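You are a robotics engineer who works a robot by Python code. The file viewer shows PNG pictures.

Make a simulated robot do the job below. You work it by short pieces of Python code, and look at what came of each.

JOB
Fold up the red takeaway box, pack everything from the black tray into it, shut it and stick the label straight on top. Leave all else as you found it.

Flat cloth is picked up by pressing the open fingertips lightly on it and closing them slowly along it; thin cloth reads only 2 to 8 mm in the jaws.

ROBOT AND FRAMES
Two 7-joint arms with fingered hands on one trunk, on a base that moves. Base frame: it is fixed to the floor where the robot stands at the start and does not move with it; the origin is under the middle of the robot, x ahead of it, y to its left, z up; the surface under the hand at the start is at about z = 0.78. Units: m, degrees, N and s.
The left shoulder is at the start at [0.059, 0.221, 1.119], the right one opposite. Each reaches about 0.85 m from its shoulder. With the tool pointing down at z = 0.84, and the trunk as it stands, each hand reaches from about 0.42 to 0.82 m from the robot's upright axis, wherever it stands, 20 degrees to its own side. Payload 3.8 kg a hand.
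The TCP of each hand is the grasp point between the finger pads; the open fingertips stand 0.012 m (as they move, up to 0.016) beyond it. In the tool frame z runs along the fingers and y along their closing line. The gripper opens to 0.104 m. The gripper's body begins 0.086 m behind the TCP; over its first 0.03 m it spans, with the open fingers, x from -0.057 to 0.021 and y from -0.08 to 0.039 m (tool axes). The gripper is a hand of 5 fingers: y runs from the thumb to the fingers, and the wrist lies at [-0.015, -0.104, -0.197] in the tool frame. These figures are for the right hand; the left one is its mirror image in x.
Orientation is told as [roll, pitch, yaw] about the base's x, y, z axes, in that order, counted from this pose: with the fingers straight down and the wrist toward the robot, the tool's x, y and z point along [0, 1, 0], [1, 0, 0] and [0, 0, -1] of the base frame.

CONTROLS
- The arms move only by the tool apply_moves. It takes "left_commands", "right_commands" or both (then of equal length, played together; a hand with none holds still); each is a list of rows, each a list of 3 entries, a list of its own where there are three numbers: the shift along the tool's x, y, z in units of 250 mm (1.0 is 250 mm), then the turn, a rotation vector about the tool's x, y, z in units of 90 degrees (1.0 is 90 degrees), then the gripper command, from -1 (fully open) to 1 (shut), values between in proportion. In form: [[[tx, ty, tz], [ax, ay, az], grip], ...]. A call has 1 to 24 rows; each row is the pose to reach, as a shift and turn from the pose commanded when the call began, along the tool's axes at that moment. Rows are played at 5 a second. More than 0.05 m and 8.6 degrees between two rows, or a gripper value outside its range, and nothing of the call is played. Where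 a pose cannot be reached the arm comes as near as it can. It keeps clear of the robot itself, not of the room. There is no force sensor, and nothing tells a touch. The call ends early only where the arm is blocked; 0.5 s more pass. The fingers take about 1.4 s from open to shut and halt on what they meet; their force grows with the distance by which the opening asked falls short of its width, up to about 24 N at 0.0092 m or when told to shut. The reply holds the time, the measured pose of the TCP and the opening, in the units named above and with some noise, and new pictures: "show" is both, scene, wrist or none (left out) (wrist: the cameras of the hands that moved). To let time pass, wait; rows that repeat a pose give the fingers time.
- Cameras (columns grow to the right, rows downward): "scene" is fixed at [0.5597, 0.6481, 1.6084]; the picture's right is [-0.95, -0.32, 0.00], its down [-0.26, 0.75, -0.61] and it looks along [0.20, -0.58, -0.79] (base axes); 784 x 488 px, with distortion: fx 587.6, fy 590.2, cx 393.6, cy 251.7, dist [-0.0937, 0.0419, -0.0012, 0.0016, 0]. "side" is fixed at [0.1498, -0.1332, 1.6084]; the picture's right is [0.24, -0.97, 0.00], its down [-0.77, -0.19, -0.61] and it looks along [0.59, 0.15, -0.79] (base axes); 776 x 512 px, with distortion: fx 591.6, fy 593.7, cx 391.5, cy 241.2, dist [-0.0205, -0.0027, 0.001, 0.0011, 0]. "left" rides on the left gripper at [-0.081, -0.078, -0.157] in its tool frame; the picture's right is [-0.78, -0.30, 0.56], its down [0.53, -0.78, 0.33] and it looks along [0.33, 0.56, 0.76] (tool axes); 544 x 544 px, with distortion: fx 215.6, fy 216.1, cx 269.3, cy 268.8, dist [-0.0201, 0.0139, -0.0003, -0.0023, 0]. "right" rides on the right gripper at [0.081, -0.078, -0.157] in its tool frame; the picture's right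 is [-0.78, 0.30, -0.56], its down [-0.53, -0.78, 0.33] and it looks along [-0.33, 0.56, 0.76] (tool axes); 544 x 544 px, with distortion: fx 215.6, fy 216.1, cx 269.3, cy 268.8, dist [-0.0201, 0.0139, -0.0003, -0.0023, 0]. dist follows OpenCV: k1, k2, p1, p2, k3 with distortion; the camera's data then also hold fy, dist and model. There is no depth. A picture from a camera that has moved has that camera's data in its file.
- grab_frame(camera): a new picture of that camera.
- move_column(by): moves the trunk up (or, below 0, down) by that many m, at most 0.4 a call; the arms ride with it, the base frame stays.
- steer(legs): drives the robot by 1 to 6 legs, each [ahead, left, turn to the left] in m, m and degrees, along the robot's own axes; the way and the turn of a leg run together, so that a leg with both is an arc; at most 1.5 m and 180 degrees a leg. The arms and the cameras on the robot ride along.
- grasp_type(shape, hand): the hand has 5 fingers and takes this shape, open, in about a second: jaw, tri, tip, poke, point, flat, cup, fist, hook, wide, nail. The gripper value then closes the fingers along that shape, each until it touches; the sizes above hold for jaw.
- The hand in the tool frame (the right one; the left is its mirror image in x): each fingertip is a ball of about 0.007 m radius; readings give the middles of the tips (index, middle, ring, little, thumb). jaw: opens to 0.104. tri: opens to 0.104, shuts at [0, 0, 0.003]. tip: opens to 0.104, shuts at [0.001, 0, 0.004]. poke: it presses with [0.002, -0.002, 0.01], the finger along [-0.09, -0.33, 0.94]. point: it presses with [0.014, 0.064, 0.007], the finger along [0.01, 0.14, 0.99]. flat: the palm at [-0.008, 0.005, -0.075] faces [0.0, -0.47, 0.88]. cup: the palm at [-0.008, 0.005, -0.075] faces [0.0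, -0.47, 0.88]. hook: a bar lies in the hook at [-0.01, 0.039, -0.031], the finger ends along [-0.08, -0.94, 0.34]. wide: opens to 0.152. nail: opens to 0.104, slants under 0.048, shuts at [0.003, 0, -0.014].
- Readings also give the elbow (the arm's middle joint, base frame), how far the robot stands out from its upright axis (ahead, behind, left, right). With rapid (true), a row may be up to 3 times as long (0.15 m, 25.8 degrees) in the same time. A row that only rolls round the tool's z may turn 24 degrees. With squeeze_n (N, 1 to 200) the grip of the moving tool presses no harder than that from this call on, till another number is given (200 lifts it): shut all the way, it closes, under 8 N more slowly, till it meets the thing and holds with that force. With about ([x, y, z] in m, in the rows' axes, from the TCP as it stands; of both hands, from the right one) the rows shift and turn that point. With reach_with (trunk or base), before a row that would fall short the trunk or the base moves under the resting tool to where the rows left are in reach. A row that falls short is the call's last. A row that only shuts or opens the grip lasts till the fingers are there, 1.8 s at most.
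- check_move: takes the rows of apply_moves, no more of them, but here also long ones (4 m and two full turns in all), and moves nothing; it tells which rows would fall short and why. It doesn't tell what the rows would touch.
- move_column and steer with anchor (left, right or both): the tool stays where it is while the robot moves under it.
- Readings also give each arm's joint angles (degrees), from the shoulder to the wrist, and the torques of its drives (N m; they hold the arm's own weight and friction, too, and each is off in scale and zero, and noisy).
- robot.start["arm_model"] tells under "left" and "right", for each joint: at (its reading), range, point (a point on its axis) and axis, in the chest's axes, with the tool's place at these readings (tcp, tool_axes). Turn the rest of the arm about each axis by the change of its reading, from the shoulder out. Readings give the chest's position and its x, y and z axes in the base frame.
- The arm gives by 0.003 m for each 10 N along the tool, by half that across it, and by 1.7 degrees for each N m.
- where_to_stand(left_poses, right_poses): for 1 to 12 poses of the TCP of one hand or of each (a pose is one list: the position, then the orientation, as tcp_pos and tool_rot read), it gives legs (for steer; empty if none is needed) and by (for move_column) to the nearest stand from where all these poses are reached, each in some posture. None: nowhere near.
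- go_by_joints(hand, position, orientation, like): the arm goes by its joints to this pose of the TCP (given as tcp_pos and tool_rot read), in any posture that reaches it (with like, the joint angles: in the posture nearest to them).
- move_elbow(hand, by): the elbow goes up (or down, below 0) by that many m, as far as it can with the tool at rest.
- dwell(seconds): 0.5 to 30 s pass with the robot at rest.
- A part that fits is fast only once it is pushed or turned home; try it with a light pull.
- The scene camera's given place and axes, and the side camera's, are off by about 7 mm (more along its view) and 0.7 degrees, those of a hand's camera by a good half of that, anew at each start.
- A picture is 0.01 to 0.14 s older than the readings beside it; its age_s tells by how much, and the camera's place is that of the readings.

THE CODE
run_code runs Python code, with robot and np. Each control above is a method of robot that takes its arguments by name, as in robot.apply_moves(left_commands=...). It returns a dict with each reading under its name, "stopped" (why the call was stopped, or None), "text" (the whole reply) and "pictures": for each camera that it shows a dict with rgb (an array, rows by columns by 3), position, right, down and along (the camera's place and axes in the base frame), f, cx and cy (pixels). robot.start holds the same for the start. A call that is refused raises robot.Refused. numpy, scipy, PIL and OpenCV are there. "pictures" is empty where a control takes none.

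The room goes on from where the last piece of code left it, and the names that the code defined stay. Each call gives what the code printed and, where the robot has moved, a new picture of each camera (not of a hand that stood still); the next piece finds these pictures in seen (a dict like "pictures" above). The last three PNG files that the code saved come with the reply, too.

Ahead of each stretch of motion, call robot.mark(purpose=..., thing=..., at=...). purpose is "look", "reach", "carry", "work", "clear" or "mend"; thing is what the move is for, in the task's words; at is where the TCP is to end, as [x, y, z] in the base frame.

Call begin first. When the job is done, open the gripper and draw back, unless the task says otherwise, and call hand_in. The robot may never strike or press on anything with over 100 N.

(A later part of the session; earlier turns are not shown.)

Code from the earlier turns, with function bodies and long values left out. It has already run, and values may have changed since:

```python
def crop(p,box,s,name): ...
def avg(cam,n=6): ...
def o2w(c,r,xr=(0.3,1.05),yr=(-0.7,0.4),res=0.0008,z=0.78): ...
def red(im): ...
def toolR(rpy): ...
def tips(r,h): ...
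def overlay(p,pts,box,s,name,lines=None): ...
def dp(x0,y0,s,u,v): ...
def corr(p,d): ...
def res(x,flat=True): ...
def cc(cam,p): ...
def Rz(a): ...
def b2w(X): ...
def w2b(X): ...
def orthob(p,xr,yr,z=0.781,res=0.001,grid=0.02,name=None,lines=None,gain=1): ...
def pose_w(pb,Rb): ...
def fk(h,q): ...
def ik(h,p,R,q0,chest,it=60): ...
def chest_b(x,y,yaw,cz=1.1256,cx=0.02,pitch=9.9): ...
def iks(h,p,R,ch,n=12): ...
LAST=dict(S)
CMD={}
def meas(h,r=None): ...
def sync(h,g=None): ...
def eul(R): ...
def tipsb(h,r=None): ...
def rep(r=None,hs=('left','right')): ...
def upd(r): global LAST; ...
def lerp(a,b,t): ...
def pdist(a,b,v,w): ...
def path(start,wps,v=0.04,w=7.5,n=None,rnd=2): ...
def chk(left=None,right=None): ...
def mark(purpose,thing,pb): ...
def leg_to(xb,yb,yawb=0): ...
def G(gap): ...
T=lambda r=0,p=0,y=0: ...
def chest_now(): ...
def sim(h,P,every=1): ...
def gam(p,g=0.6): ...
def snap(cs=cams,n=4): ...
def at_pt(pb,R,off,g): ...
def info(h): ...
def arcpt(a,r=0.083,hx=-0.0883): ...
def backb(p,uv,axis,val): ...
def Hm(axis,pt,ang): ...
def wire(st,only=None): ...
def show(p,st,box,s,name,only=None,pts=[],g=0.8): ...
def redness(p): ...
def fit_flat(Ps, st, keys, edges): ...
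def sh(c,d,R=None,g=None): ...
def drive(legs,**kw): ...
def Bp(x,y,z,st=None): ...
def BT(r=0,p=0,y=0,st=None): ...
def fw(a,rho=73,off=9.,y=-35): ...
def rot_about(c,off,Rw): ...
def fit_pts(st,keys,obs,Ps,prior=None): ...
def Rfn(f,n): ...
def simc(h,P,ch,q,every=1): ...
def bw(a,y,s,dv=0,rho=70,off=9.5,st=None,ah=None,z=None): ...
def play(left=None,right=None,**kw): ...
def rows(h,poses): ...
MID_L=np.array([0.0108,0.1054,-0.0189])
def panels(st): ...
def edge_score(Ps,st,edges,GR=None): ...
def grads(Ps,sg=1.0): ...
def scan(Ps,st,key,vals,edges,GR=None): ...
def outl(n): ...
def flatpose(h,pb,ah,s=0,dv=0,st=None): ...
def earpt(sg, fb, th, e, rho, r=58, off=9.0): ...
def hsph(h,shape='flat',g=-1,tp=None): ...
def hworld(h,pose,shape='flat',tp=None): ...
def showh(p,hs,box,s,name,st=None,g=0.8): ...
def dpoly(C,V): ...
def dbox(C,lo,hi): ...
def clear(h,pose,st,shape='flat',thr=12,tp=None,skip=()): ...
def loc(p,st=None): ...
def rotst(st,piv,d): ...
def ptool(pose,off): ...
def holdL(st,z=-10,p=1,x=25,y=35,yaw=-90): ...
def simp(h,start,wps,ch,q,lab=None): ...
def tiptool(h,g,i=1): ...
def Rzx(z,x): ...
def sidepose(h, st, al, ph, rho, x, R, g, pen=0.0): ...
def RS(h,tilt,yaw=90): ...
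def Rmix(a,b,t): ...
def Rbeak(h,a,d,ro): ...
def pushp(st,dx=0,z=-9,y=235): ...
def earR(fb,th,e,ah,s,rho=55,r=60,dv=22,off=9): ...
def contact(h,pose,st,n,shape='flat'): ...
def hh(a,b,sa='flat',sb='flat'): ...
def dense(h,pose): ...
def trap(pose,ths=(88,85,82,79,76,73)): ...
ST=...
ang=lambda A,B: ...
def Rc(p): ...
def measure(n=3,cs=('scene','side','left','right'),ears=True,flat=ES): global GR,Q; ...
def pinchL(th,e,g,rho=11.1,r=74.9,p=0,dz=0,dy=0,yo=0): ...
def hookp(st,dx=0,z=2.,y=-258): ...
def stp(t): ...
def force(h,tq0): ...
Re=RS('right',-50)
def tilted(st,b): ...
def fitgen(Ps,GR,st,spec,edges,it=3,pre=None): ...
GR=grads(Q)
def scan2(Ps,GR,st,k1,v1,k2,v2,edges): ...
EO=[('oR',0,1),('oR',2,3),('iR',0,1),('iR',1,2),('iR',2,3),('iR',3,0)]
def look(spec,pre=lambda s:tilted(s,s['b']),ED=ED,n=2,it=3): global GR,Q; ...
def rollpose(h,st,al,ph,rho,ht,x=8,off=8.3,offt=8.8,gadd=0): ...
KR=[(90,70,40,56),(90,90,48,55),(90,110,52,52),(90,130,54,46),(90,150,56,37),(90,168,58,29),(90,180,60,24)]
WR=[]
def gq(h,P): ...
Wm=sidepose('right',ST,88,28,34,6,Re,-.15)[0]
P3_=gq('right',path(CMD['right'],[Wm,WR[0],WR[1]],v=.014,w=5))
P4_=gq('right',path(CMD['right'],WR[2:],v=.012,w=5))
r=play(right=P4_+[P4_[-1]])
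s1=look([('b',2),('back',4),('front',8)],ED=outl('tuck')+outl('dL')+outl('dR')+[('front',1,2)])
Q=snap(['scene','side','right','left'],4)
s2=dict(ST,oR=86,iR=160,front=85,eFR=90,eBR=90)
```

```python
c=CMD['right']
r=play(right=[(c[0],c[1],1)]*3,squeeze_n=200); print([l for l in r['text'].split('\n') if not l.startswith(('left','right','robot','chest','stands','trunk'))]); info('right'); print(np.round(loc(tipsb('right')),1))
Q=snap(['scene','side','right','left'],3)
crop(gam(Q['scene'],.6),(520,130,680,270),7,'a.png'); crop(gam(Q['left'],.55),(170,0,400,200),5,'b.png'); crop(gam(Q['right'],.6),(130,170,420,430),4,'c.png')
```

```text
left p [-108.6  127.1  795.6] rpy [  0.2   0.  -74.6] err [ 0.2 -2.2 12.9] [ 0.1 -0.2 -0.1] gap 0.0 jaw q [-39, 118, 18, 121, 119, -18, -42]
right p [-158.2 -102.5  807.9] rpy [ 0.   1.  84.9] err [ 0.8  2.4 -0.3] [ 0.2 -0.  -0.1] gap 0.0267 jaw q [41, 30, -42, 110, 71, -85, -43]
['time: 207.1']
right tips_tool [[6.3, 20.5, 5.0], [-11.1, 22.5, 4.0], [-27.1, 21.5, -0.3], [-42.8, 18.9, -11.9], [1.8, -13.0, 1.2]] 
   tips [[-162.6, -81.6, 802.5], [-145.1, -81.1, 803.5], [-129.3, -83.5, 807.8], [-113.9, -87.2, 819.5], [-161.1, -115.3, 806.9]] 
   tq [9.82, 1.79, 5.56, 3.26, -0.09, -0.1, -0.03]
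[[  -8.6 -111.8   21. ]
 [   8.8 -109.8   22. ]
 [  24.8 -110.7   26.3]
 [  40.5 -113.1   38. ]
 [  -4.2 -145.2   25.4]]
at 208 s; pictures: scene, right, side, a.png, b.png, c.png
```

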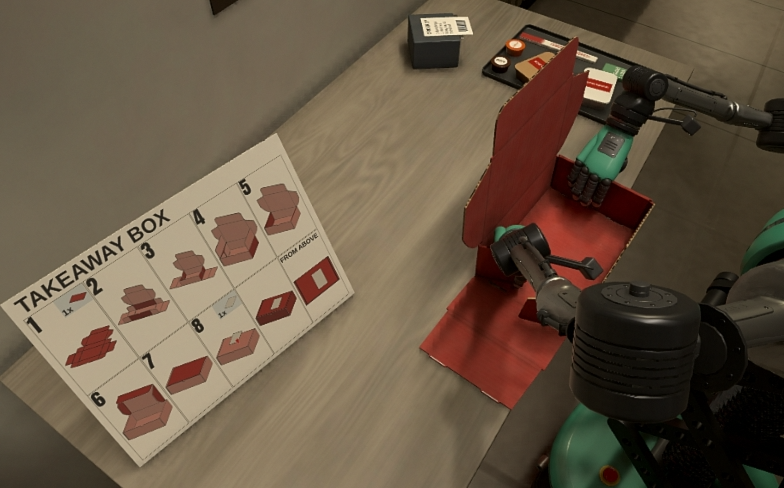

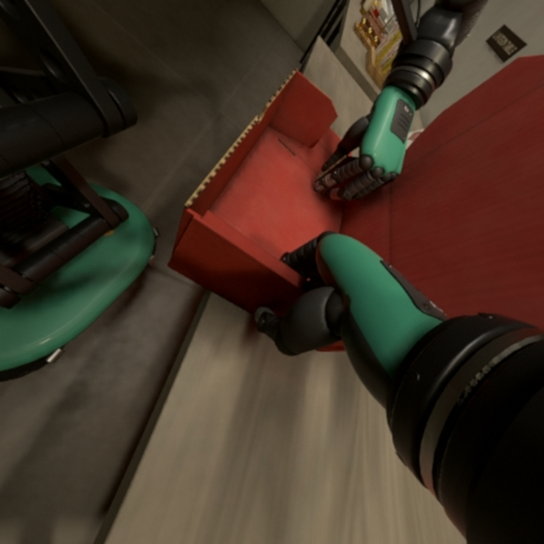

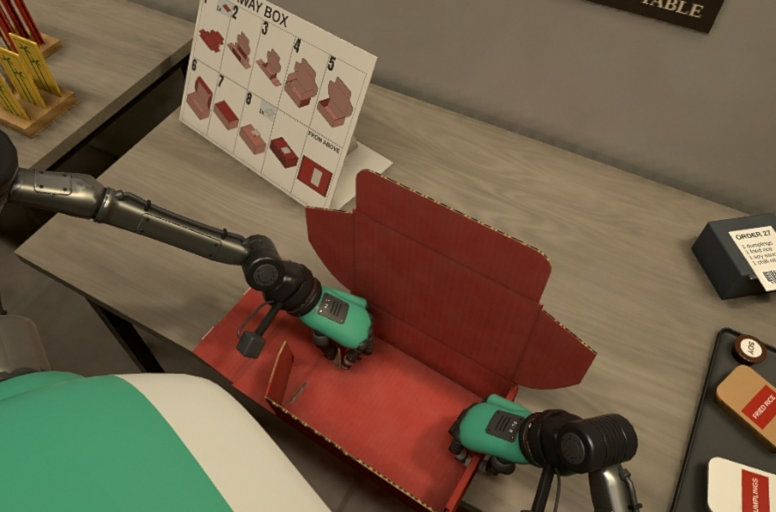

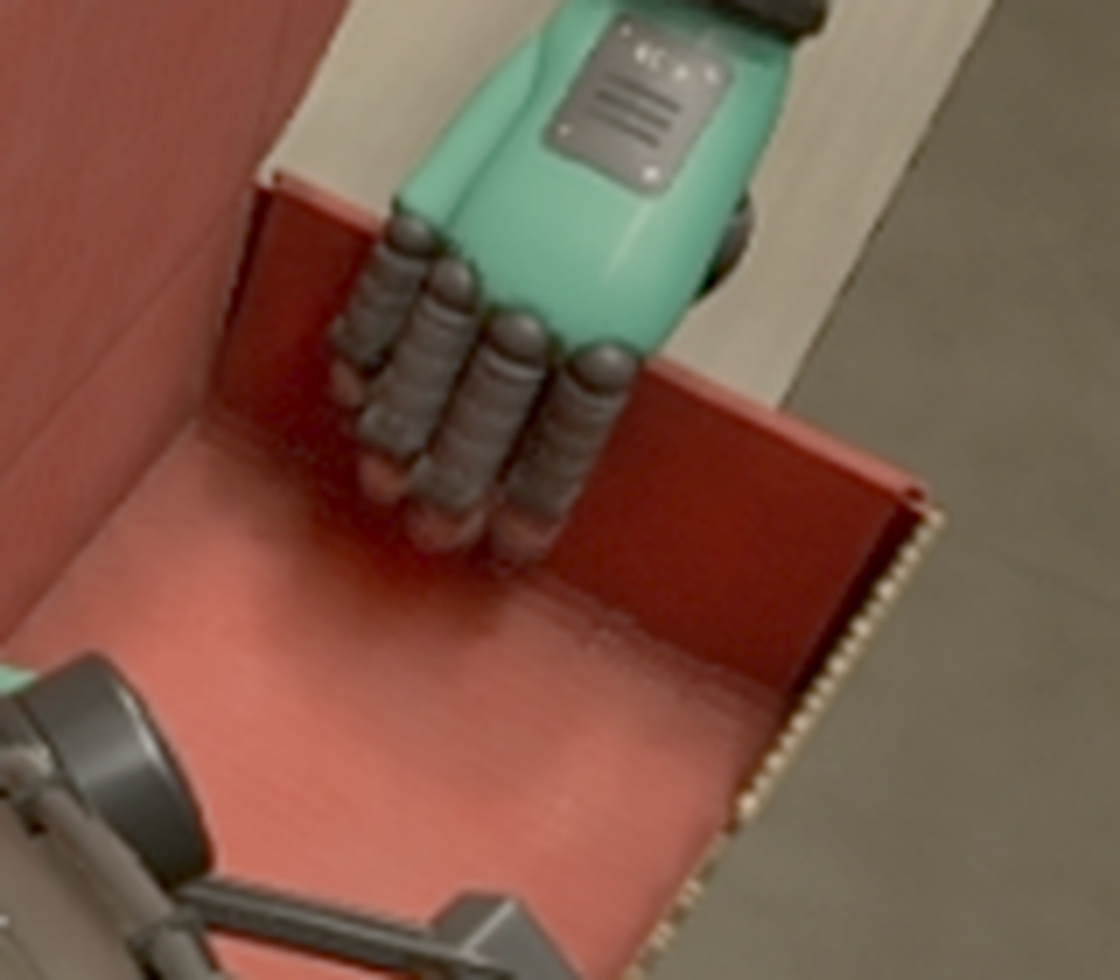

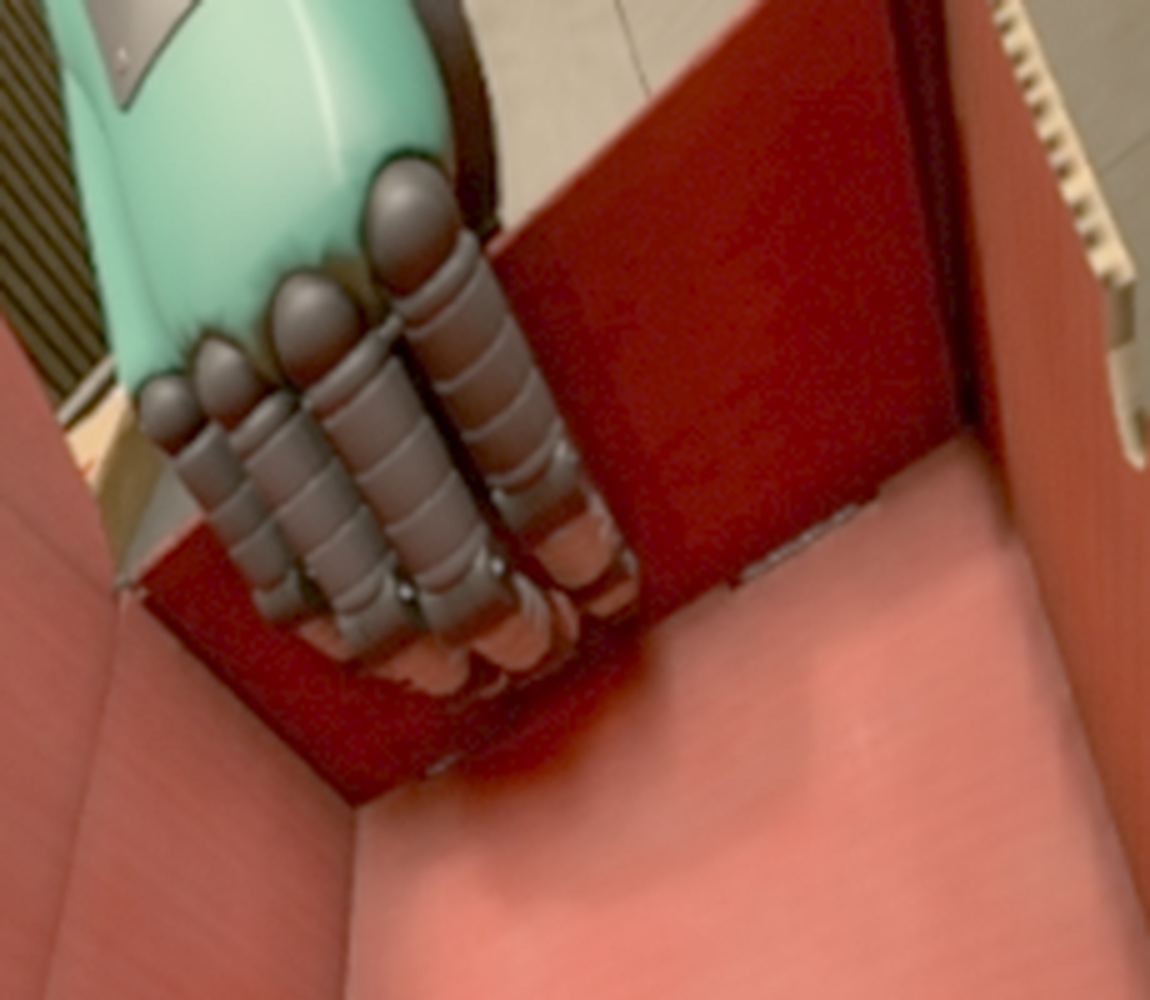

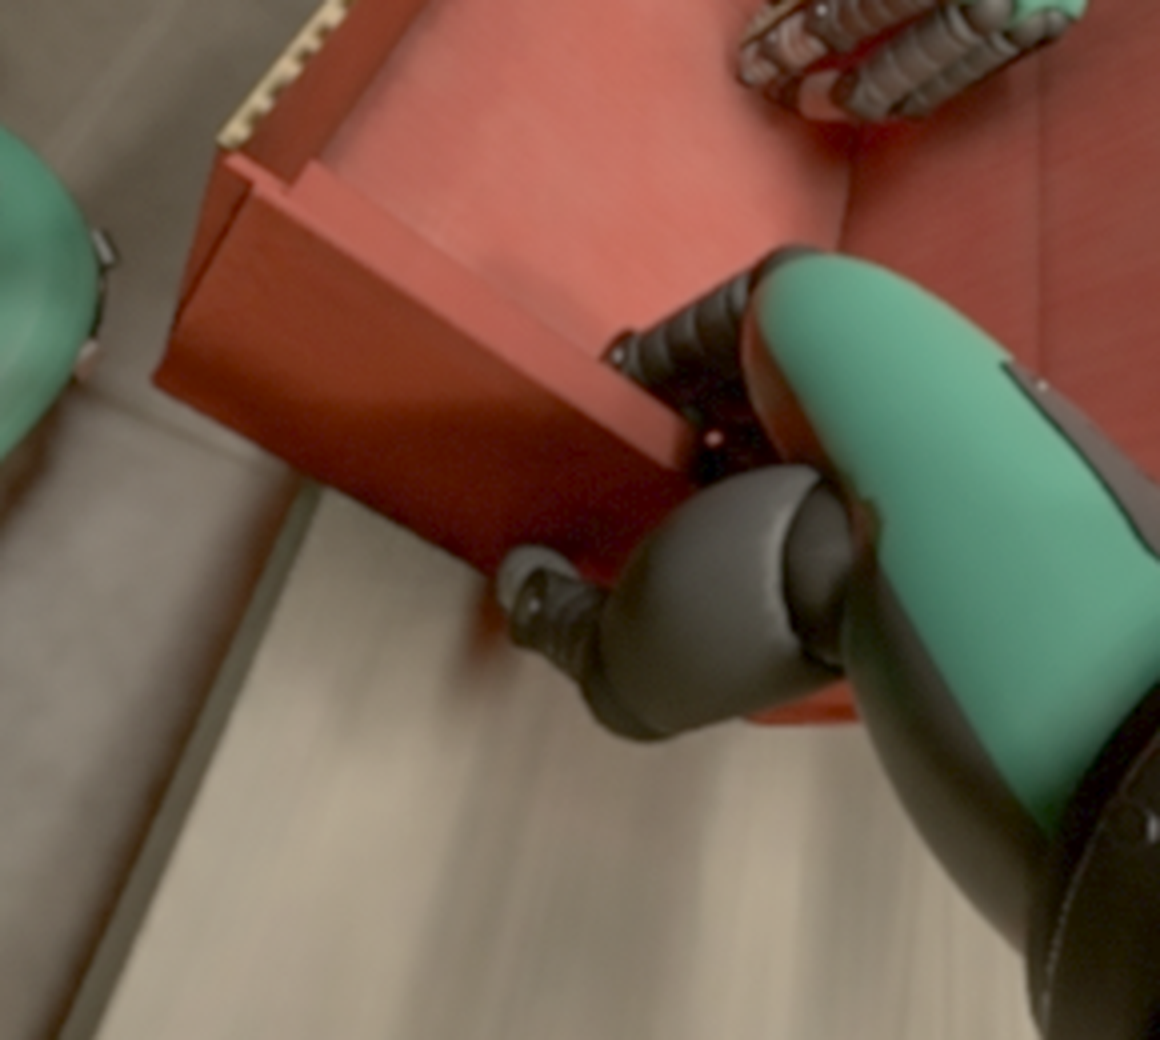

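```python
def extra(r): print([l for l in r['text'].split('\n') if not l.startswith(('left','right','robot','chest','stands','trunk'))])
r=upd(robot.dwell(seconds=0.8)); extra(r); rep(); print(np.round(loc(tipsb('right')),1))
Q=snap(['scene','side','right','left'],4)
s2=dict(ST,oR=90,iR=180,front=85,eFR=90,eBR=90)
crop(gam(Q['scene'],.6),(520,130,680,270),7,'a.png'); crop(gam(Q['left'],.5),(220,60,390,180),7,'b.png'); show(Q['left'],s2,(220,60,390,180),7,'c.png',g=.5)
```

```text
['time: 208.8']
left p [-108.5  126.8  795.7] rpy [  0.3   0.2 -74.5] err [ 0.2 -2.5 13. ] [ 0.3 -0.2  0. ] gap 0.0 jaw q [-39, 118, 18, 121, 119, -18, -42]
right p [-158.2 -108.5  806.4] rpy [ 0.2  1.3 84.6] err [ 0.8 -3.5 -1.8] [-0.   0.2 -0.4] gap 0.0139 jaw q [41, 31, -41, 110, 71, -85, -43]
[[  -8.1 -126.6   21.8]
 [   9.7 -126.8   20.9]
 [  25.7 -124.9   24.3]
 [  41.7 -125.3   36.4]
 [  -3.4 -145.2   25.1]]
at 209 s; pictures: scene, side, a.png, b.png, c.png
```

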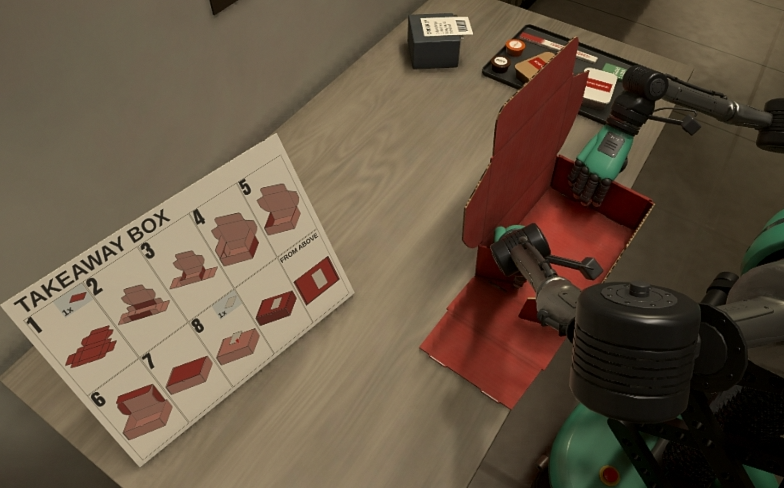

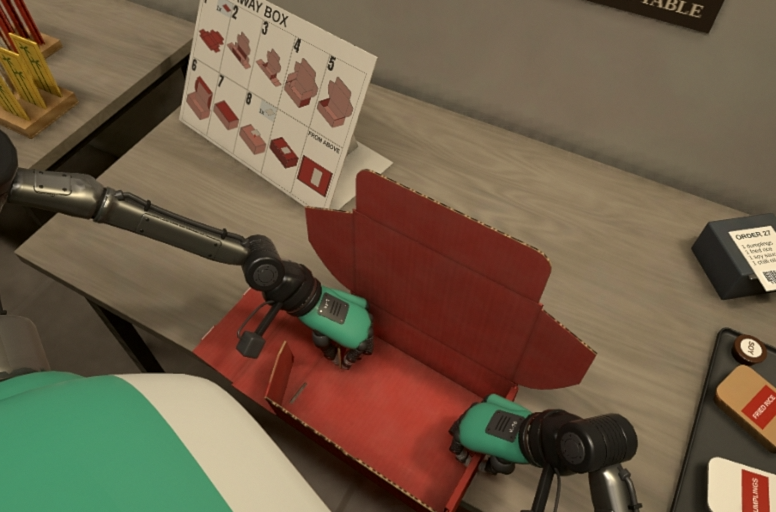

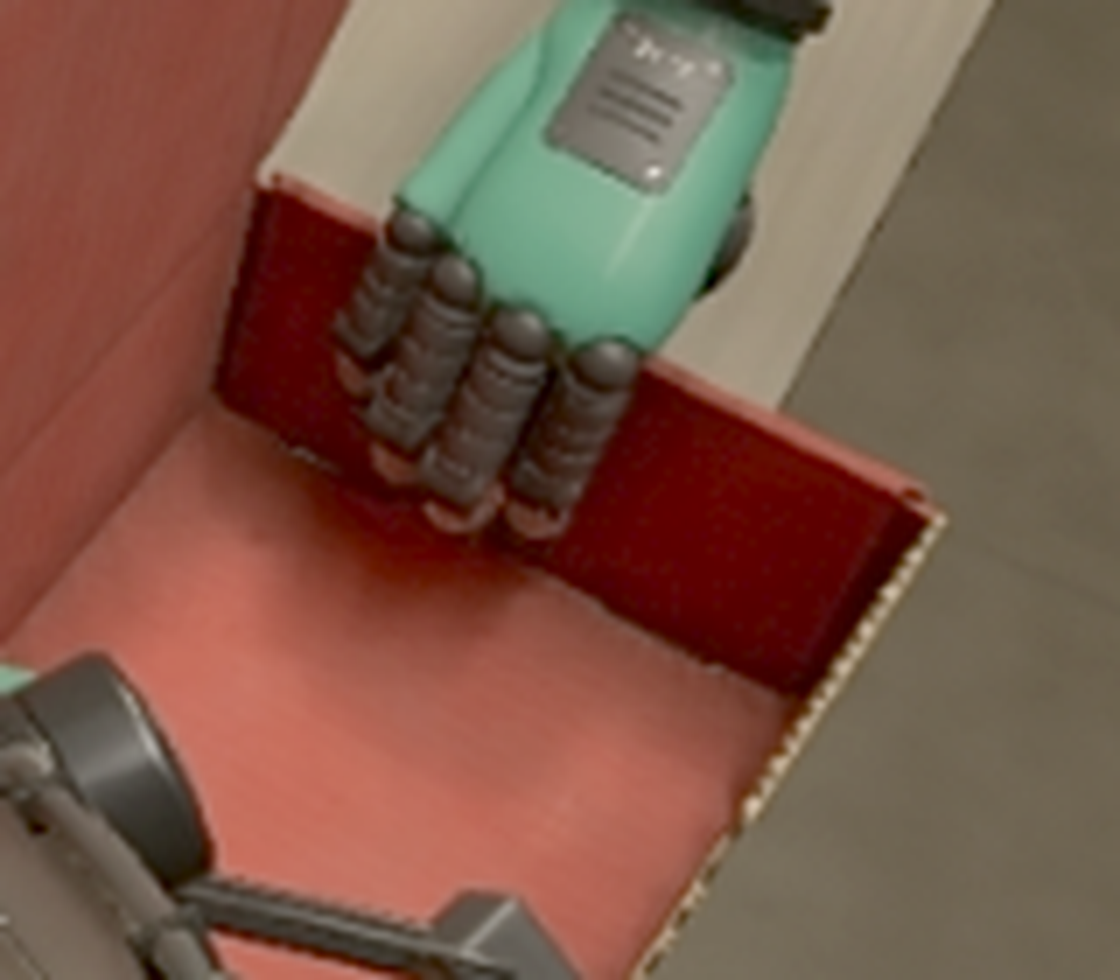

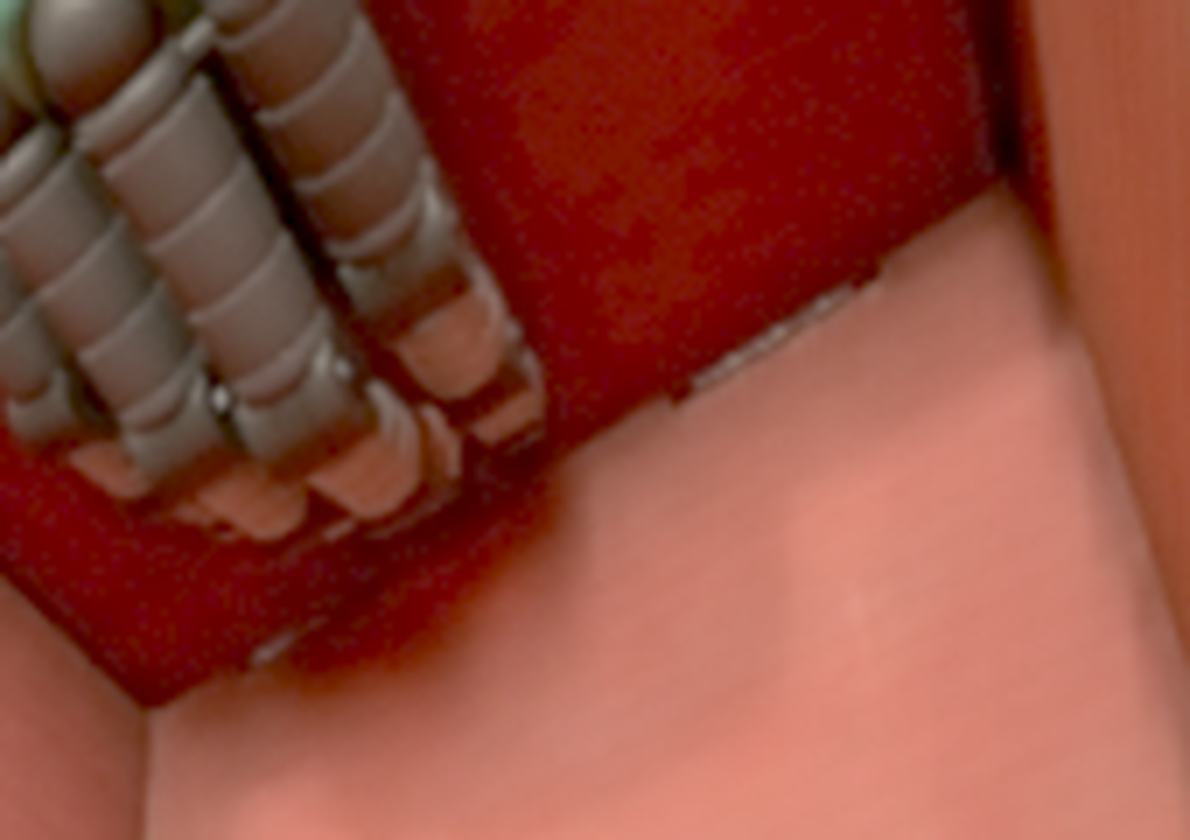

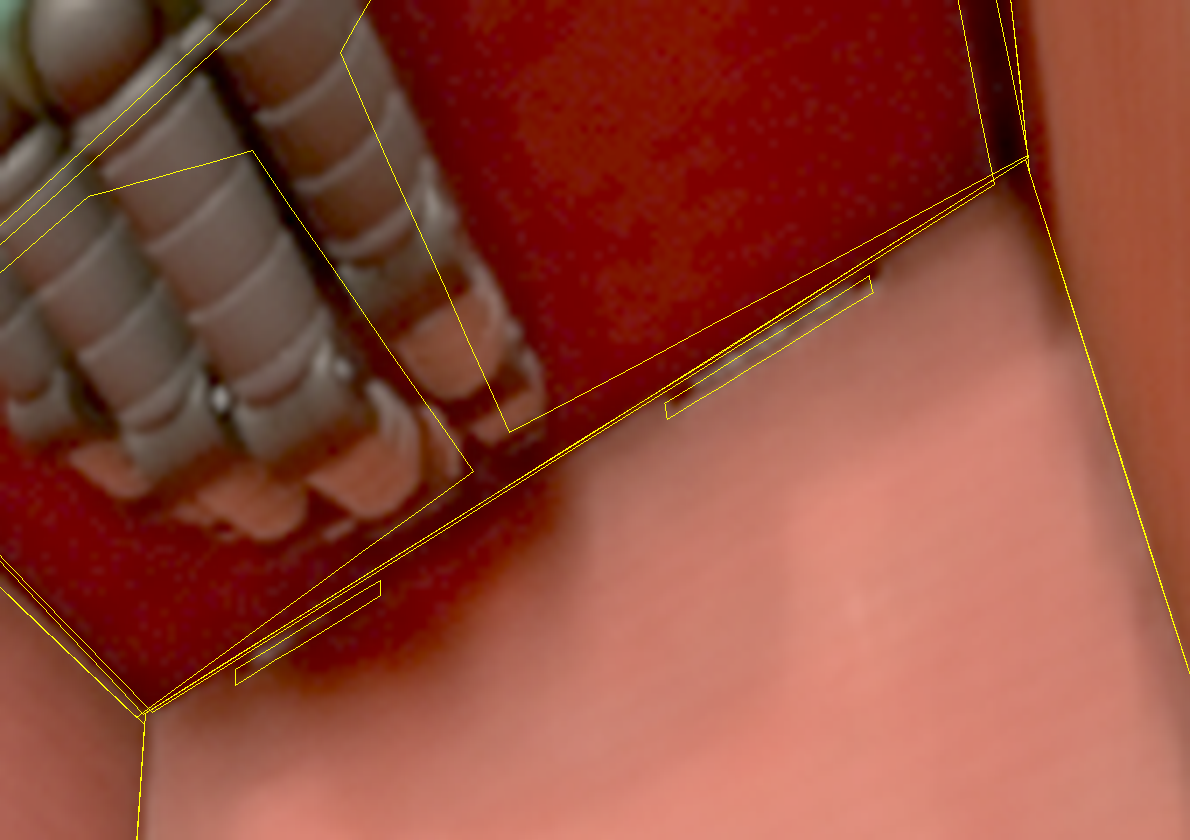

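```python
c=CMD['right']; tqR=np.array(LAST['right_joint torques']); Qa=Q
r=play(right=[sh(c,[0,0,-d/1000]) for d in (3,6,8)]); extra(r); print(np.round(loc(tipsb('right')),1),force('right',tqR))
Q=snap(['scene','side','right','left'],4)
crop(gam(Q['scene'],.6),(520,130,680,270),7,'a.png'); crop(gam(Q['left'],.5),(220,60,390,180),7,'b.png'); crop(gam(Q['right'],.6),(130,170,420,430),4,'c.png')
```

```text
left p [-108.7  126.8  795.7] rpy [  0.3   0.1 -74.5] err [ 0.  -2.4 13. ] [ 0.2 -0.3  0. ] gap 0.0 jaw q [-39, 118, 18, 121, 119, -18, -42]
right p [-158.6 -106.8  805.7] rpy [-0.2  1.2 84.8] err [ 0.4 -1.9  5.5] [ 0.  -0.2 -0.2] gap 0.0141 jaw q [41, 31, -41, 110, 71, -85, -44]
['time: 209.6']
[[  -8.7 -125.    21. ]
 [   9.1 -124.6   21.4]
 [  24.1 -124.2   24.5]
 [  41.  -123.5   36. ]
 [  -3.9 -143.6   24.3]] [  0.9   0.9 -14.3]
at 210 s; pictures: scene, side, a.png, b.png, c.png
```

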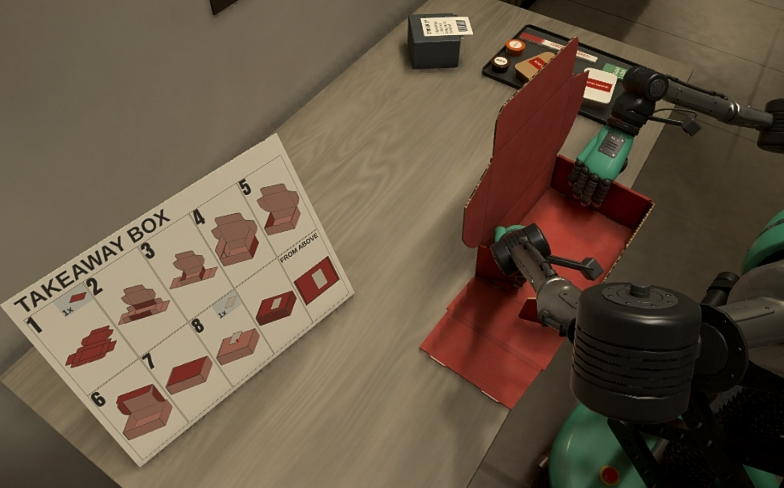

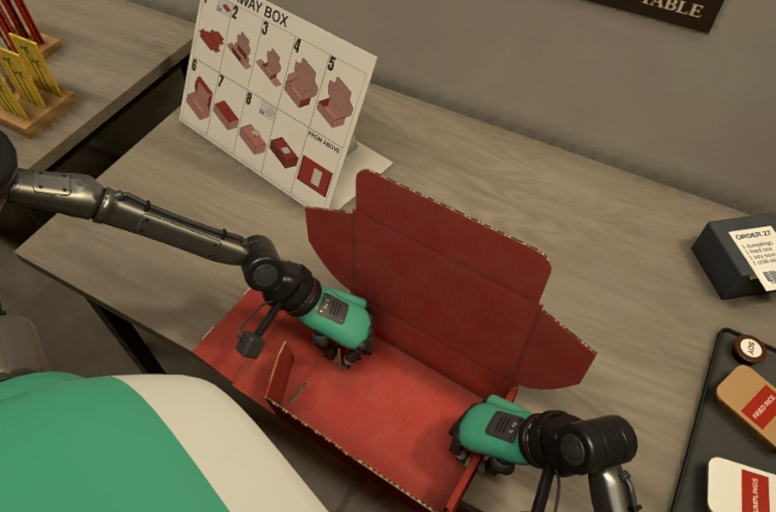

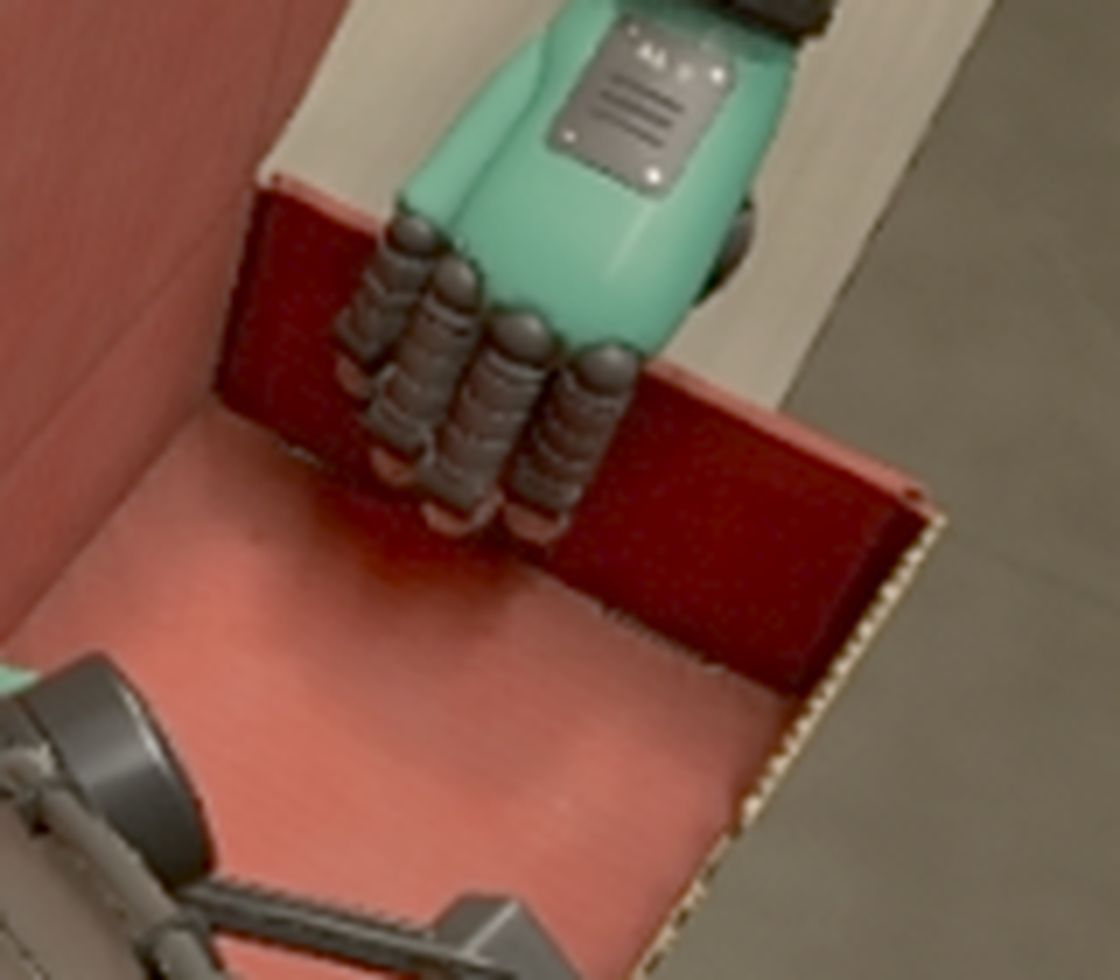

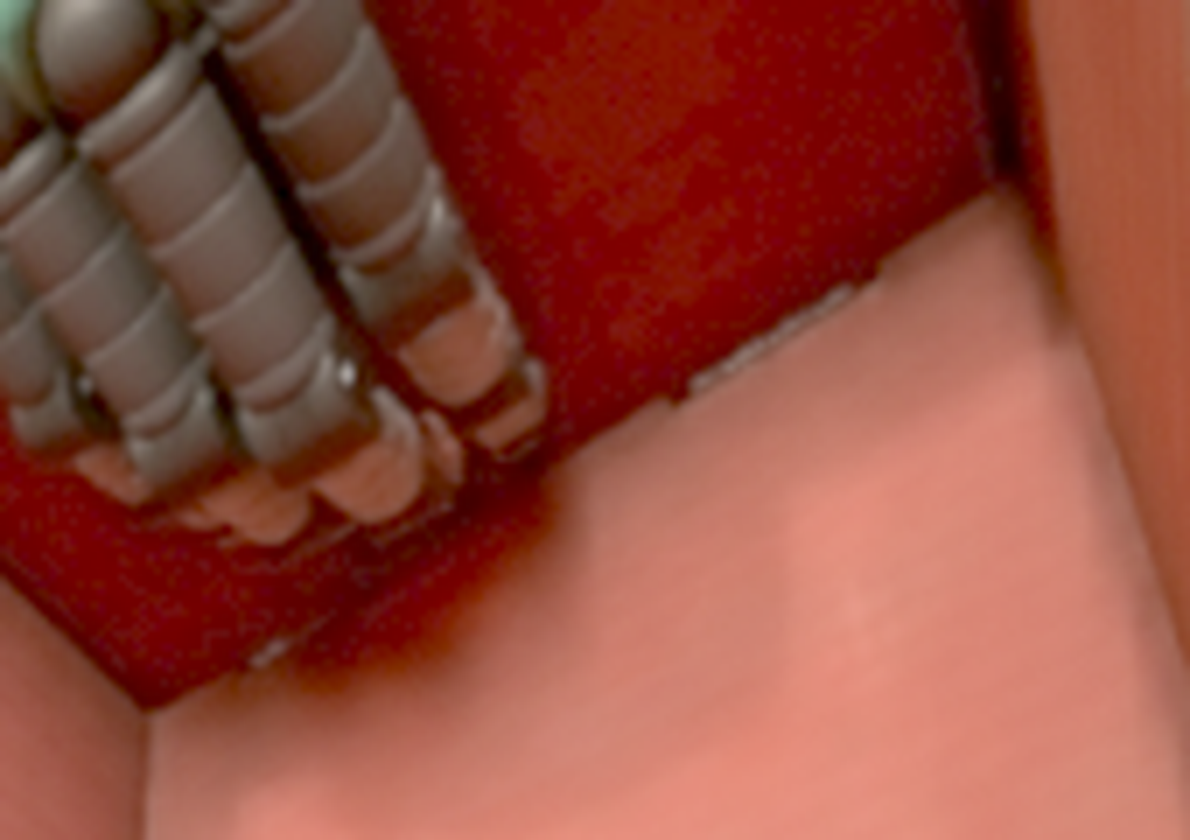

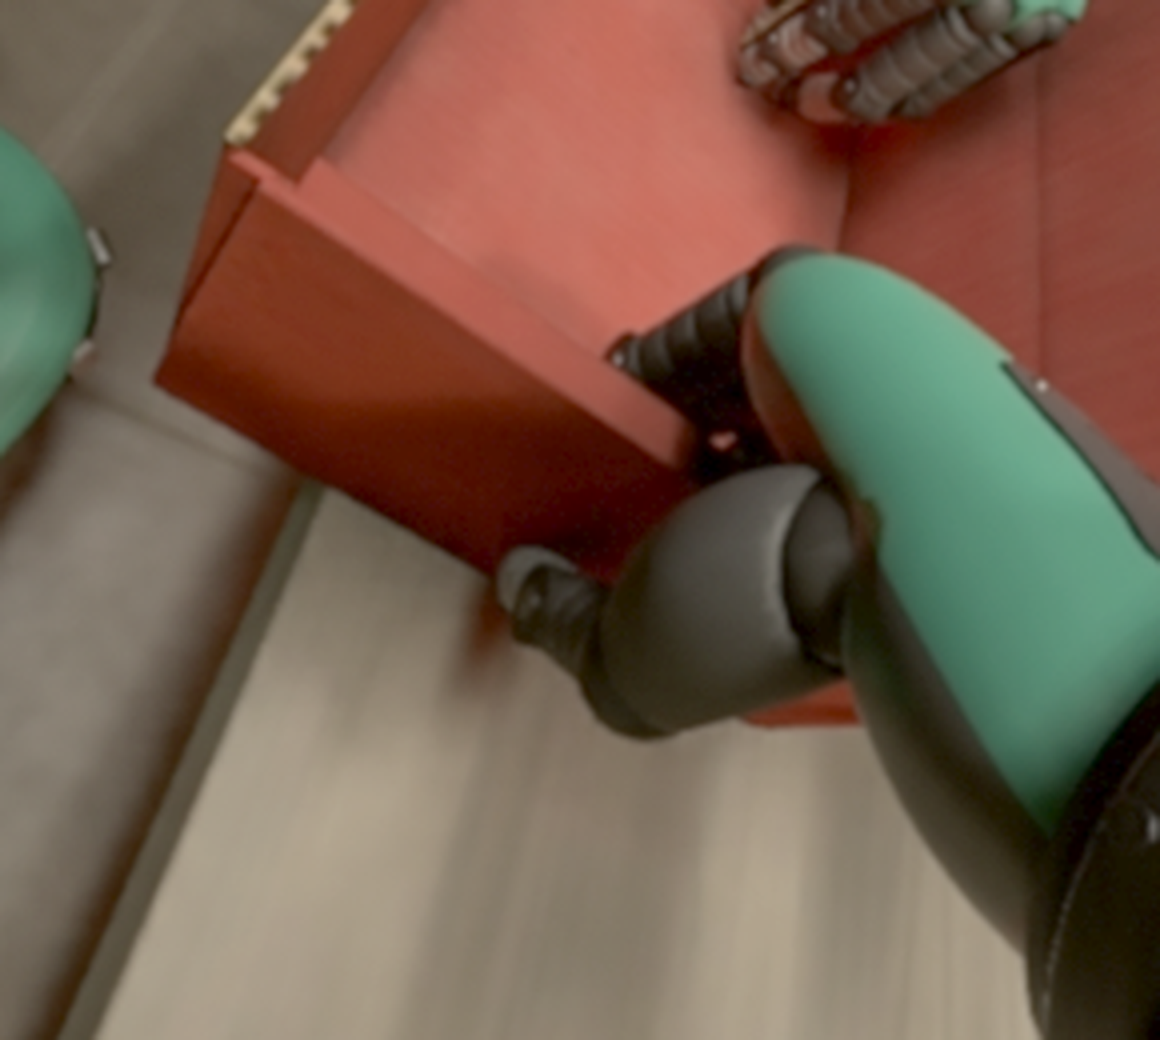

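```python
ST.update(oR=90,iR=180,eFR=90,eBR=90,front=85,back=86.6,eBL=114,eFL=67)
SN=dict(ST,x=-144,y=22,yaw=5,eBL=66)
def earL(fb,th,e,ah,s,rho=48,r=60,dv=20,off=9,st=None): return flatpose('left',earpt(1,fb,th,e,rho,r,off),ah,s,dv,st=st or ST)
KB=[(50,64,92,20),(75,60,92,20),(100,58,92,18),(125,58,92,16),(148,58,92,16),(168,58,92,16)]
KF=[(55,62,96,6),(80,58,96,3),(105,58,96,0),(130,58,96,-4),(150,58,96,-8),(168,58,96,-10)]
WB=[earL(1,86.6,e,ah,s,r=r,st=SN) for e,r,ah,s in KB]; WF=[earL(-1,85,e,ah,s,r=r,st=SN) for e,r,ah,s in KF]
for k,p in zip(KB,WB): print(k,np.round(loc(ptool(p,MID_L),SN)),clear('left',p,dict(SN,eBL=max(k[0],66))))
for k,p in zip(KF,WF): print(k,np.round(loc(ptool(p,MID_L),SN)),clear('left',p,dict(SN,eBL=85,eFL=max(k[0],67))))
RbL=Rbeak('left',62,8,0); ReL=RS('left',-50)
KEYL=[(0,0,36,-69,RbL,-1),(18,0,36,-64,Rmix(RbL,ReL,.1),-1),(48,0,40,-32,Rmix(RbL,ReL,.52),-.7),(88,0,55,8,ReL,-.3)]
WKL=[sidepose('left',SN,*k)[0] for k in KEYL]+[rollpose('left',SN,*k)[0] for k in KR[::3]]
for stand in [(-.553,.005,-11.3),(-.58,.03,0),(-.553,.04,11)]:
    print(stand); q=simp('left',CMD['left'],[sh(CMD['left'],[0,.04,.1]),WB[0],WB[-1],WF[0],WF[-1],WF[0]]+WKL,chest_b(*stand),LAST['left_joint angles'])
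```

```text
(50, 64, 92, 20) [ 51. 183.  50.] {'iL': 'little 11'}
(75, 60, 92, 20) [ 38. 159.  51.] {'eBL': 'middle -0'}
(100, 58, 92, 18) [ 35. 133.  51.] {'eBL': 'middle -0'}
(125, 58, 92, 16) [ 41. 109.  51.] {'eBL': 'middle 0'}
(148, 58, 92, 16) [56. 90. 50.] {'base': 'little 11', 'eBL': 'middle 0', 'oL': 'little 12'}
(168, 58, 92, 16) [73. 80. 49.] {'base': 'little 10', 'eBL': 'middle 1'}
(55, 62, 96, 6) [-50. 177.  52.] {}
(80, 58, 96, 3) [-40. 153.  53.] {'eFL': 'middle 0'}
(105, 58, 96, 0) [-37. 128.  53.] {'eFL': 'middle -0'}
(130, 58, 96, -4) [-45. 104.  52.] {'eFL': 'middle -0'}
(150, 58, 96, -8) [-59.  89.  51.] {'eFL': 'middle 0'}
(168, 58, 96, -10) [-74.  80.  50.] {'eFL': 'middle 0'}
(-0.553, 0.005, -11.3)
  l 0 [-109  169  883] [  1 103  -4 125 118 -42 -42] e0.1/0.1 elb [-0.36  0.48  1.18] wr [-0.12  0.27  1.08]
  l 1 [-205  249  858] [  98  104 -123  105  161  -67  -29] e0.0/0.2 elb [-0.44  0.5   1.1 ] wr [-0.17  0.46  0.92]
  l 2 [-171  155  859] [ 121   92 -144  110  161  -54  -21] e7.9/7.9 elb [-0.38  0.49  1.1 ] wr [-0.13  0.36  0.93]
  l 3 [-293  256  862] [ 113  117 -132  113  142  -81  -23] e0.0/1.0 elb [-0.5   0.5   1.07] wr [-0.21  0.45  0.93]
  l 4 [-287  175  868] [ 117   93 -141  116  149  -73  -20] e0.0/0.0 elb [-0.39  0.5   1.1 ] wr [-0.15  0.34  0.92]
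  l 5 [-293  256  862] [ 115  118 -133  113  142  -81  -22] e0.0/0.0 elb [-0.5   0.49  1.07] wr [-0.21  0.45  0.93]
  l 6 [-287  248  760] [ 101  144 -144  127  161  -27  -38] e101.5/101.5 elb [-0.64  0.44  1.09] wr [-0.39  0.42  0.87]
  l 7 [-285  255  799] [ 107  144 -144  122  161  -39  -47] e92.1/98.0 elb [-0.63  0.44  1.07] wr [-0.38  0.44  0.86]
  l 8 [-242  261  838] [ 124  144 -144  112  161  -66  -80] e26.1/87.6 elb [-0.61  0.43  1.01] wr [-0.32  0.47  0.85]
  l 9 [-163  202  897] [ 159  144 -144  116  130  -83  -79] e15.7/17.7 elb [-0.51  0.41  0.91] wr [-0.18  0.43  0.96]
  l 10 [-158  146  867] [ 127  109 -144  121  161  -52 -108] e22.4/35.4 elb [-0.45  0.5   1.06] wr [-0.18  0.36  0.95]
  l 11 [-157  138  836] [ 117   93 -127  129  118  -41  -60] e0.0/11.8 elb [-0.38  0.5   1.1 ] wr [-0.15  0.28  1.01]
  l 12 [-159  156  808] [ 116   89 -127  129  102  -45  -46] e0.0/0.0 elb [-0.36  0.49  1.11] wr [-0.15  0.26  1.01]
(-0.58, 0.03, 0)
  l 0 [-109  169  883] [-46 127  43 111 131 -36 -47] e0.0/0.0 elb [-0.35  0.47  1.21] wr [-0.12  0.27  1.08]
  l 1 [-205  249  858] [-63  98  43 104 161 -57 -21] e24.2/24.2 elb [-0.46  0.54  1.12] wr [-0.19  0.46  0.95]
  l 2 [-171  155  859] [-63 113  46 108 161 -44 -12] e46.4/46.4 elb [-0.39  0.51  1.14] wr [-0.15  0.36  0.98]
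  l 3 [-293  256  862] [-62  96  38 107 159 -69 -29] e0.0/40.9 elb [-0.47  0.54  1.11] wr [-0.21  0.45  0.93]
  l 4 [-287  175  868] [-63 115  40 110 161 -65 -22] e21.0/21.0 elb [-0.38  0.51  1.14] wr [-0.16  0.34  0.95]
  l 5 [-293  256  862] [-62  96  37 107 159 -69 -29] e0.0/15.0 elb [-0.47  0.54  1.11] wr [-0.21  0.45  0.93]
  l 6 [-287  248  760] [-52  19  10 120 161 -30 -61] e0.0/0.1 elb [-0.75  0.35  0.96] wr [-0.48  0.36  0.77]
  l 7 [-285  255  799] [-54  22  15 123 160 -36 -62] e0.0/0.0 elb [-0.75  0.37  0.97] wr [-0.47  0.38  0.8 ]
  l 8 [-242  261  838] [-33  38  18 111 152 -59 -74] e0.0/0.0 elb [-0.66  0.44  0.93] wr [-0.35  0.46  0.82]
  l 9 [-163  202  897] [ 10  51  -5 104 136 -72 -84] e0.0/0.0 elb [-0.49  0.48  0.93] wr [-0.17  0.42  0.94]
  l 10 [-158  146  867] [ 14  46 -14 105 129 -66 -83] e0.0/0.0 elb [-0.48  0.46  0.91] wr [-0.16  0.36  0.92]
  l 11 [-157  138  836] [ 37  54 -36 115  94 -66 -47] e0.0/0.0 elb [-0.41  0.48  0.96] wr [-0.15  0.28  1.01]
  l 12 [-159  156  808] [ 42  53 -42 115  83 -72 -41] e0.0/0.0 elb [-0.4   0.47  0.97] wr [-0.15  0.26  1.01]
(-0.553, 0.04, 11)
  l 0 [-109  169  883] [-57 139  56 107 129 -37 -44] e0.0/19.1 elb [-0.35  0.48  1.2 ] wr [-0.12  0.27  1.08]
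  l 1 [-205  249  858] [-63 112  44 108 161 -51 -18] e41.2/41.2 elb [-0.46  0.55  1.14] wr [-0.2   0.45  0.97]
  l 2 [-171  155  859] [-63 128  48 109 161 -39  -7] e61.5/61.5 elb [-0.39  0.52  1.16] wr [-0.16  0.35  1.  ]
  l 3 [-293  256  862] [-63 110  39 110 161 -64 -28] e14.3/56.6 elb [-0.47  0.55  1.13] wr [-0.22  0.45  0.94]
  l 4 [-287  175  868] [-63 129  44 112 161 -60 -19] e38.9/38.9 elb [-0.38  0.52  1.16] wr [-0.17  0.34  0.97]
  l 5 [-293  256  862] [-63 110  39 110 161 -64 -28] e14.3/33.3 elb [-0.47  0.55  1.13] wr [-0.22  0.45  0.94]
  l 6 [-287  248  760] [-46  28   1 120 161 -26 -62] e0.0/19.8 elb [-0.76  0.37  0.95] wr [-0.48  0.36  0.77]
  l 7 [-285  255  799] [-47  33   6 123 159 -31 -63] e0.0/0.0 elb [-0.75  0.39  0.96] wr [-0.47  0.38  0.8 ]
  l 8 [-242  261  838] [-22  44   2 111 151 -55 -73] e0.0/0.0 elb [-0.66  0.45  0.93] wr [-0.35  0.46  0.82]
  l 9 [-163  202  897] [ 25  43 -21 102 130 -73 -80] e0.0/0.0 elb [-0.49  0.47  0.91] wr [-0.17  0.42  0.94]
  l 10 [-158  146  867] [ 26  38 -28 102 123 -67 -80] e0.0/0.0 elb [-0.48  0.45  0.9 ] wr [-0.16  0.36  0.92]
  l 11 [-157  138  836] [ 48  41 -48 112  89 -69 -46] e0.0/0.0 elb [-0.41  0.47  0.95] wr [-0.15  0.28  1.01]
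  l 12 [-159  156  808] [ 52  40 -54 111  80 -75 -41] e0.0/0.0 elb [-0.4   0.47  0.95] wr [-0.15  0.26  1.01]
at 210 s; pictures: none, as the robot has not moved
```

```python
seq=[sh(CMD['left'],[0,.04,.1]),WB[0],WB[-1],WF[0],WF[-1],WF[0]]
r=robot.check_move(left_commands=rows('left',seq)); print(r['text'][:700])
r=robot.check_move(left_commands=rows('left',[seq[0],WF[0]]+WKL)); print(r['text'][:900])
for stand in [(-.553,.005,-11.3),(-.60,.03,0)]:
    print(stand); q=simp('left',WB[0],[WB[0],WB[-1],WF[0],WF[-1],WF[0]]+WKL,chest_b(*stand),[-20,50,15,110,125,-80,-10])
```

```text
left hand would fall short: row 3 (row 3: joint 3, 5 at its end (1 is at the shoulder); short by 0.012 m and 1.0 degrees; another posture of the arm reaches the last pose; with reach_with the robot looks for a place from which the rows are in reach)
left fingertips at the last pose, as now bent (base frame): [[0.38, 0.193, 0.866], [0.383, 0.199, 0.85], [0.389, 0.207, 0.835], [0.402, 0.215, 0.825], [0.376, 0.208, 0.865]]
left hand would fall short: row 3, 4, 5, 6, 7, 8, 9 (row 3: joint 3, 5 at its end (1 is at the shoulder); short by 0.043 m and 37.0 degrees; another posture of the arm reaches the last pose; with reach_with the robot looks for a place from which the rows are in reach)
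left fingertips at the last pose, as now bent (base frame): [[0.482, 0.067, 0.804], [0.498, 0.065, 0.804], [0.516, 0.062, 0.808], [0.53, 0.059, 0.82], [0.489, 0.08, 0.805]]
(-0.553, 0.005, -11.3)
  l 0 [-205  249  858] [-31  51  32 105 129 -83  -5] e0.0/0.0 elb [-0.5   0.46  0.97] wr [-0.17  0.46  0.92]
  l 1 [-171  155  859] [-12  57   9 107 127 -72   2] e0.0/0.0 elb [-0.43  0.46  0.97] wr [-0.12  0.36  0.92]
  l 2 [-293  256  862] [-43  48  39 113 128 -94 -10] e0.0/0.0 elb [-0.53  0.46  0.99] wr [-0.21  0.45  0.93]
  l 3 [-287  175  868] [-24  65  12 116 131 -86  -4] e0.1/0.1 elb [-0.44  0.48  1.  ] wr [-0.15  0.34  0.92]
  l 4 [-293  256  862] [-44  49  39 113 129 -93 -11] e0.0/0.0 elb [-0.53  0.46  1.  ] wr [-0.21  0.45  0.93]
  l 5 [-287  248  760] [-50 -17  36 117 129 -57 -36] e0.0/0.0 elb [-0.7   0.19  0.96] wr [-0.48  0.36  0.77]
  l 6 [-285  255  799] [-50 -15  40 119 132 -63 -39] e0.0/0.0 elb [-0.7   0.2   0.96] wr [-0.47  0.38  0.8 ]
  l 7 [-242  261  838] [-33   5  45 111 133 -83 -58] e0.0/0.0 elb [-0.62  0.29  0.89] wr [-0.35  0.46  0.82]
  l 8 [-163  202  897] [-10  28  34 112 123 -92 -74] e0.0/0.0 elb [-0.48  0.37  0.88] wr [-0.17  0.42  0.94]
  l 9 [-158  146  867] [-10  24  25 115 115 -86 -76] e0.0/0.0 elb [-0.49  0.35  0.86] wr [-0.16  0.36  0.92]
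  l 10 [-157  138  836] [ -5  44  13 129  87 -81 -51] e0.0/0.0 elb [-0.44  0.42  0.91] wr [-0.15  0.28  1.01]
  l 11 [-159  156  808] [ -3  49   6 129  78 -82 -46] e0.0/0.0 elb [-0.42  0.43  0.93] wr [-0.15  0.26  1.01]
(-0.6, 0.03, 0)
  l 0 [-205  249  858] [ 14  53  -9  93 123 -82   1] e0.0/0.0 elb [-0.5   0.48  0.94] wr [-0.17  0.46  0.92]
  l 1 [-171  155  859] [ 29  43 -22  91 115 -79  10] e0.0/0.0 elb [-0.44  0.44  0.92] wr [-0.12  0.36  0.92]
  l 2 [-293  256  862] [  2  61  -4 103 128 -88  -4] e0.0/0.0 elb [-0.53  0.51  0.97] wr [-0.21  0.45  0.93]
  l 3 [-287  175  868] [ 26  48 -26 100 120 -96   7] e0.0/0.0 elb [-0.46  0.46  0.93] wr [-0.15  0.34  0.92]
  l 4 [-293  256  862] [  2  62  -6 103 129 -87  -5] e0.0/0.0 elb [-0.53  0.51  0.98] wr [-0.21  0.45  0.93]
  l 5 [-287  248  760] [-45   3  17 119 129 -37 -35] e0.0/0.0 elb [-0.76  0.28  0.93] wr [-0.48  0.36  0.77]
  l 6 [-285  255  799] [-44   6  21 122 130 -43 -38] e0.0/0.0 elb [-0.76  0.29  0.93] wr [-0.47  0.38  0.8 ]
  l 7 [-242  261  838] [-21  21  24 109 130 -68 -57] e0.0/0.0 elb [-0.66  0.36  0.87] wr [-0.35  0.46  0.82]
  l 8 [-163  202  897] [ 15  33   4 100 119 -84 -74] e0.0/0.0 elb [-0.49  0.41  0.88] wr [-0.17  0.42  0.94]
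  l 9 [-158  146  867] [ 16  29  -3 100 113 -79 -76] e0.0/0.0 elb [-0.49  0.39  0.87] wr [-0.16  0.36  0.92]
  l 10 [-157  138  836] [ 31  39 -22 111  84 -80 -49] e0.0/0.0 elb [-0.43  0.43  0.91] wr [-0.15  0.28  1.01]
  l 11 [-159  156  808] [ 35  40 -29 110  75 -84 -45] e0.0/0.0 elb [-0.42  0.43  0.92] wr [-0.15  0.26  1.01]
at 210 s; pictures: scene, side
```

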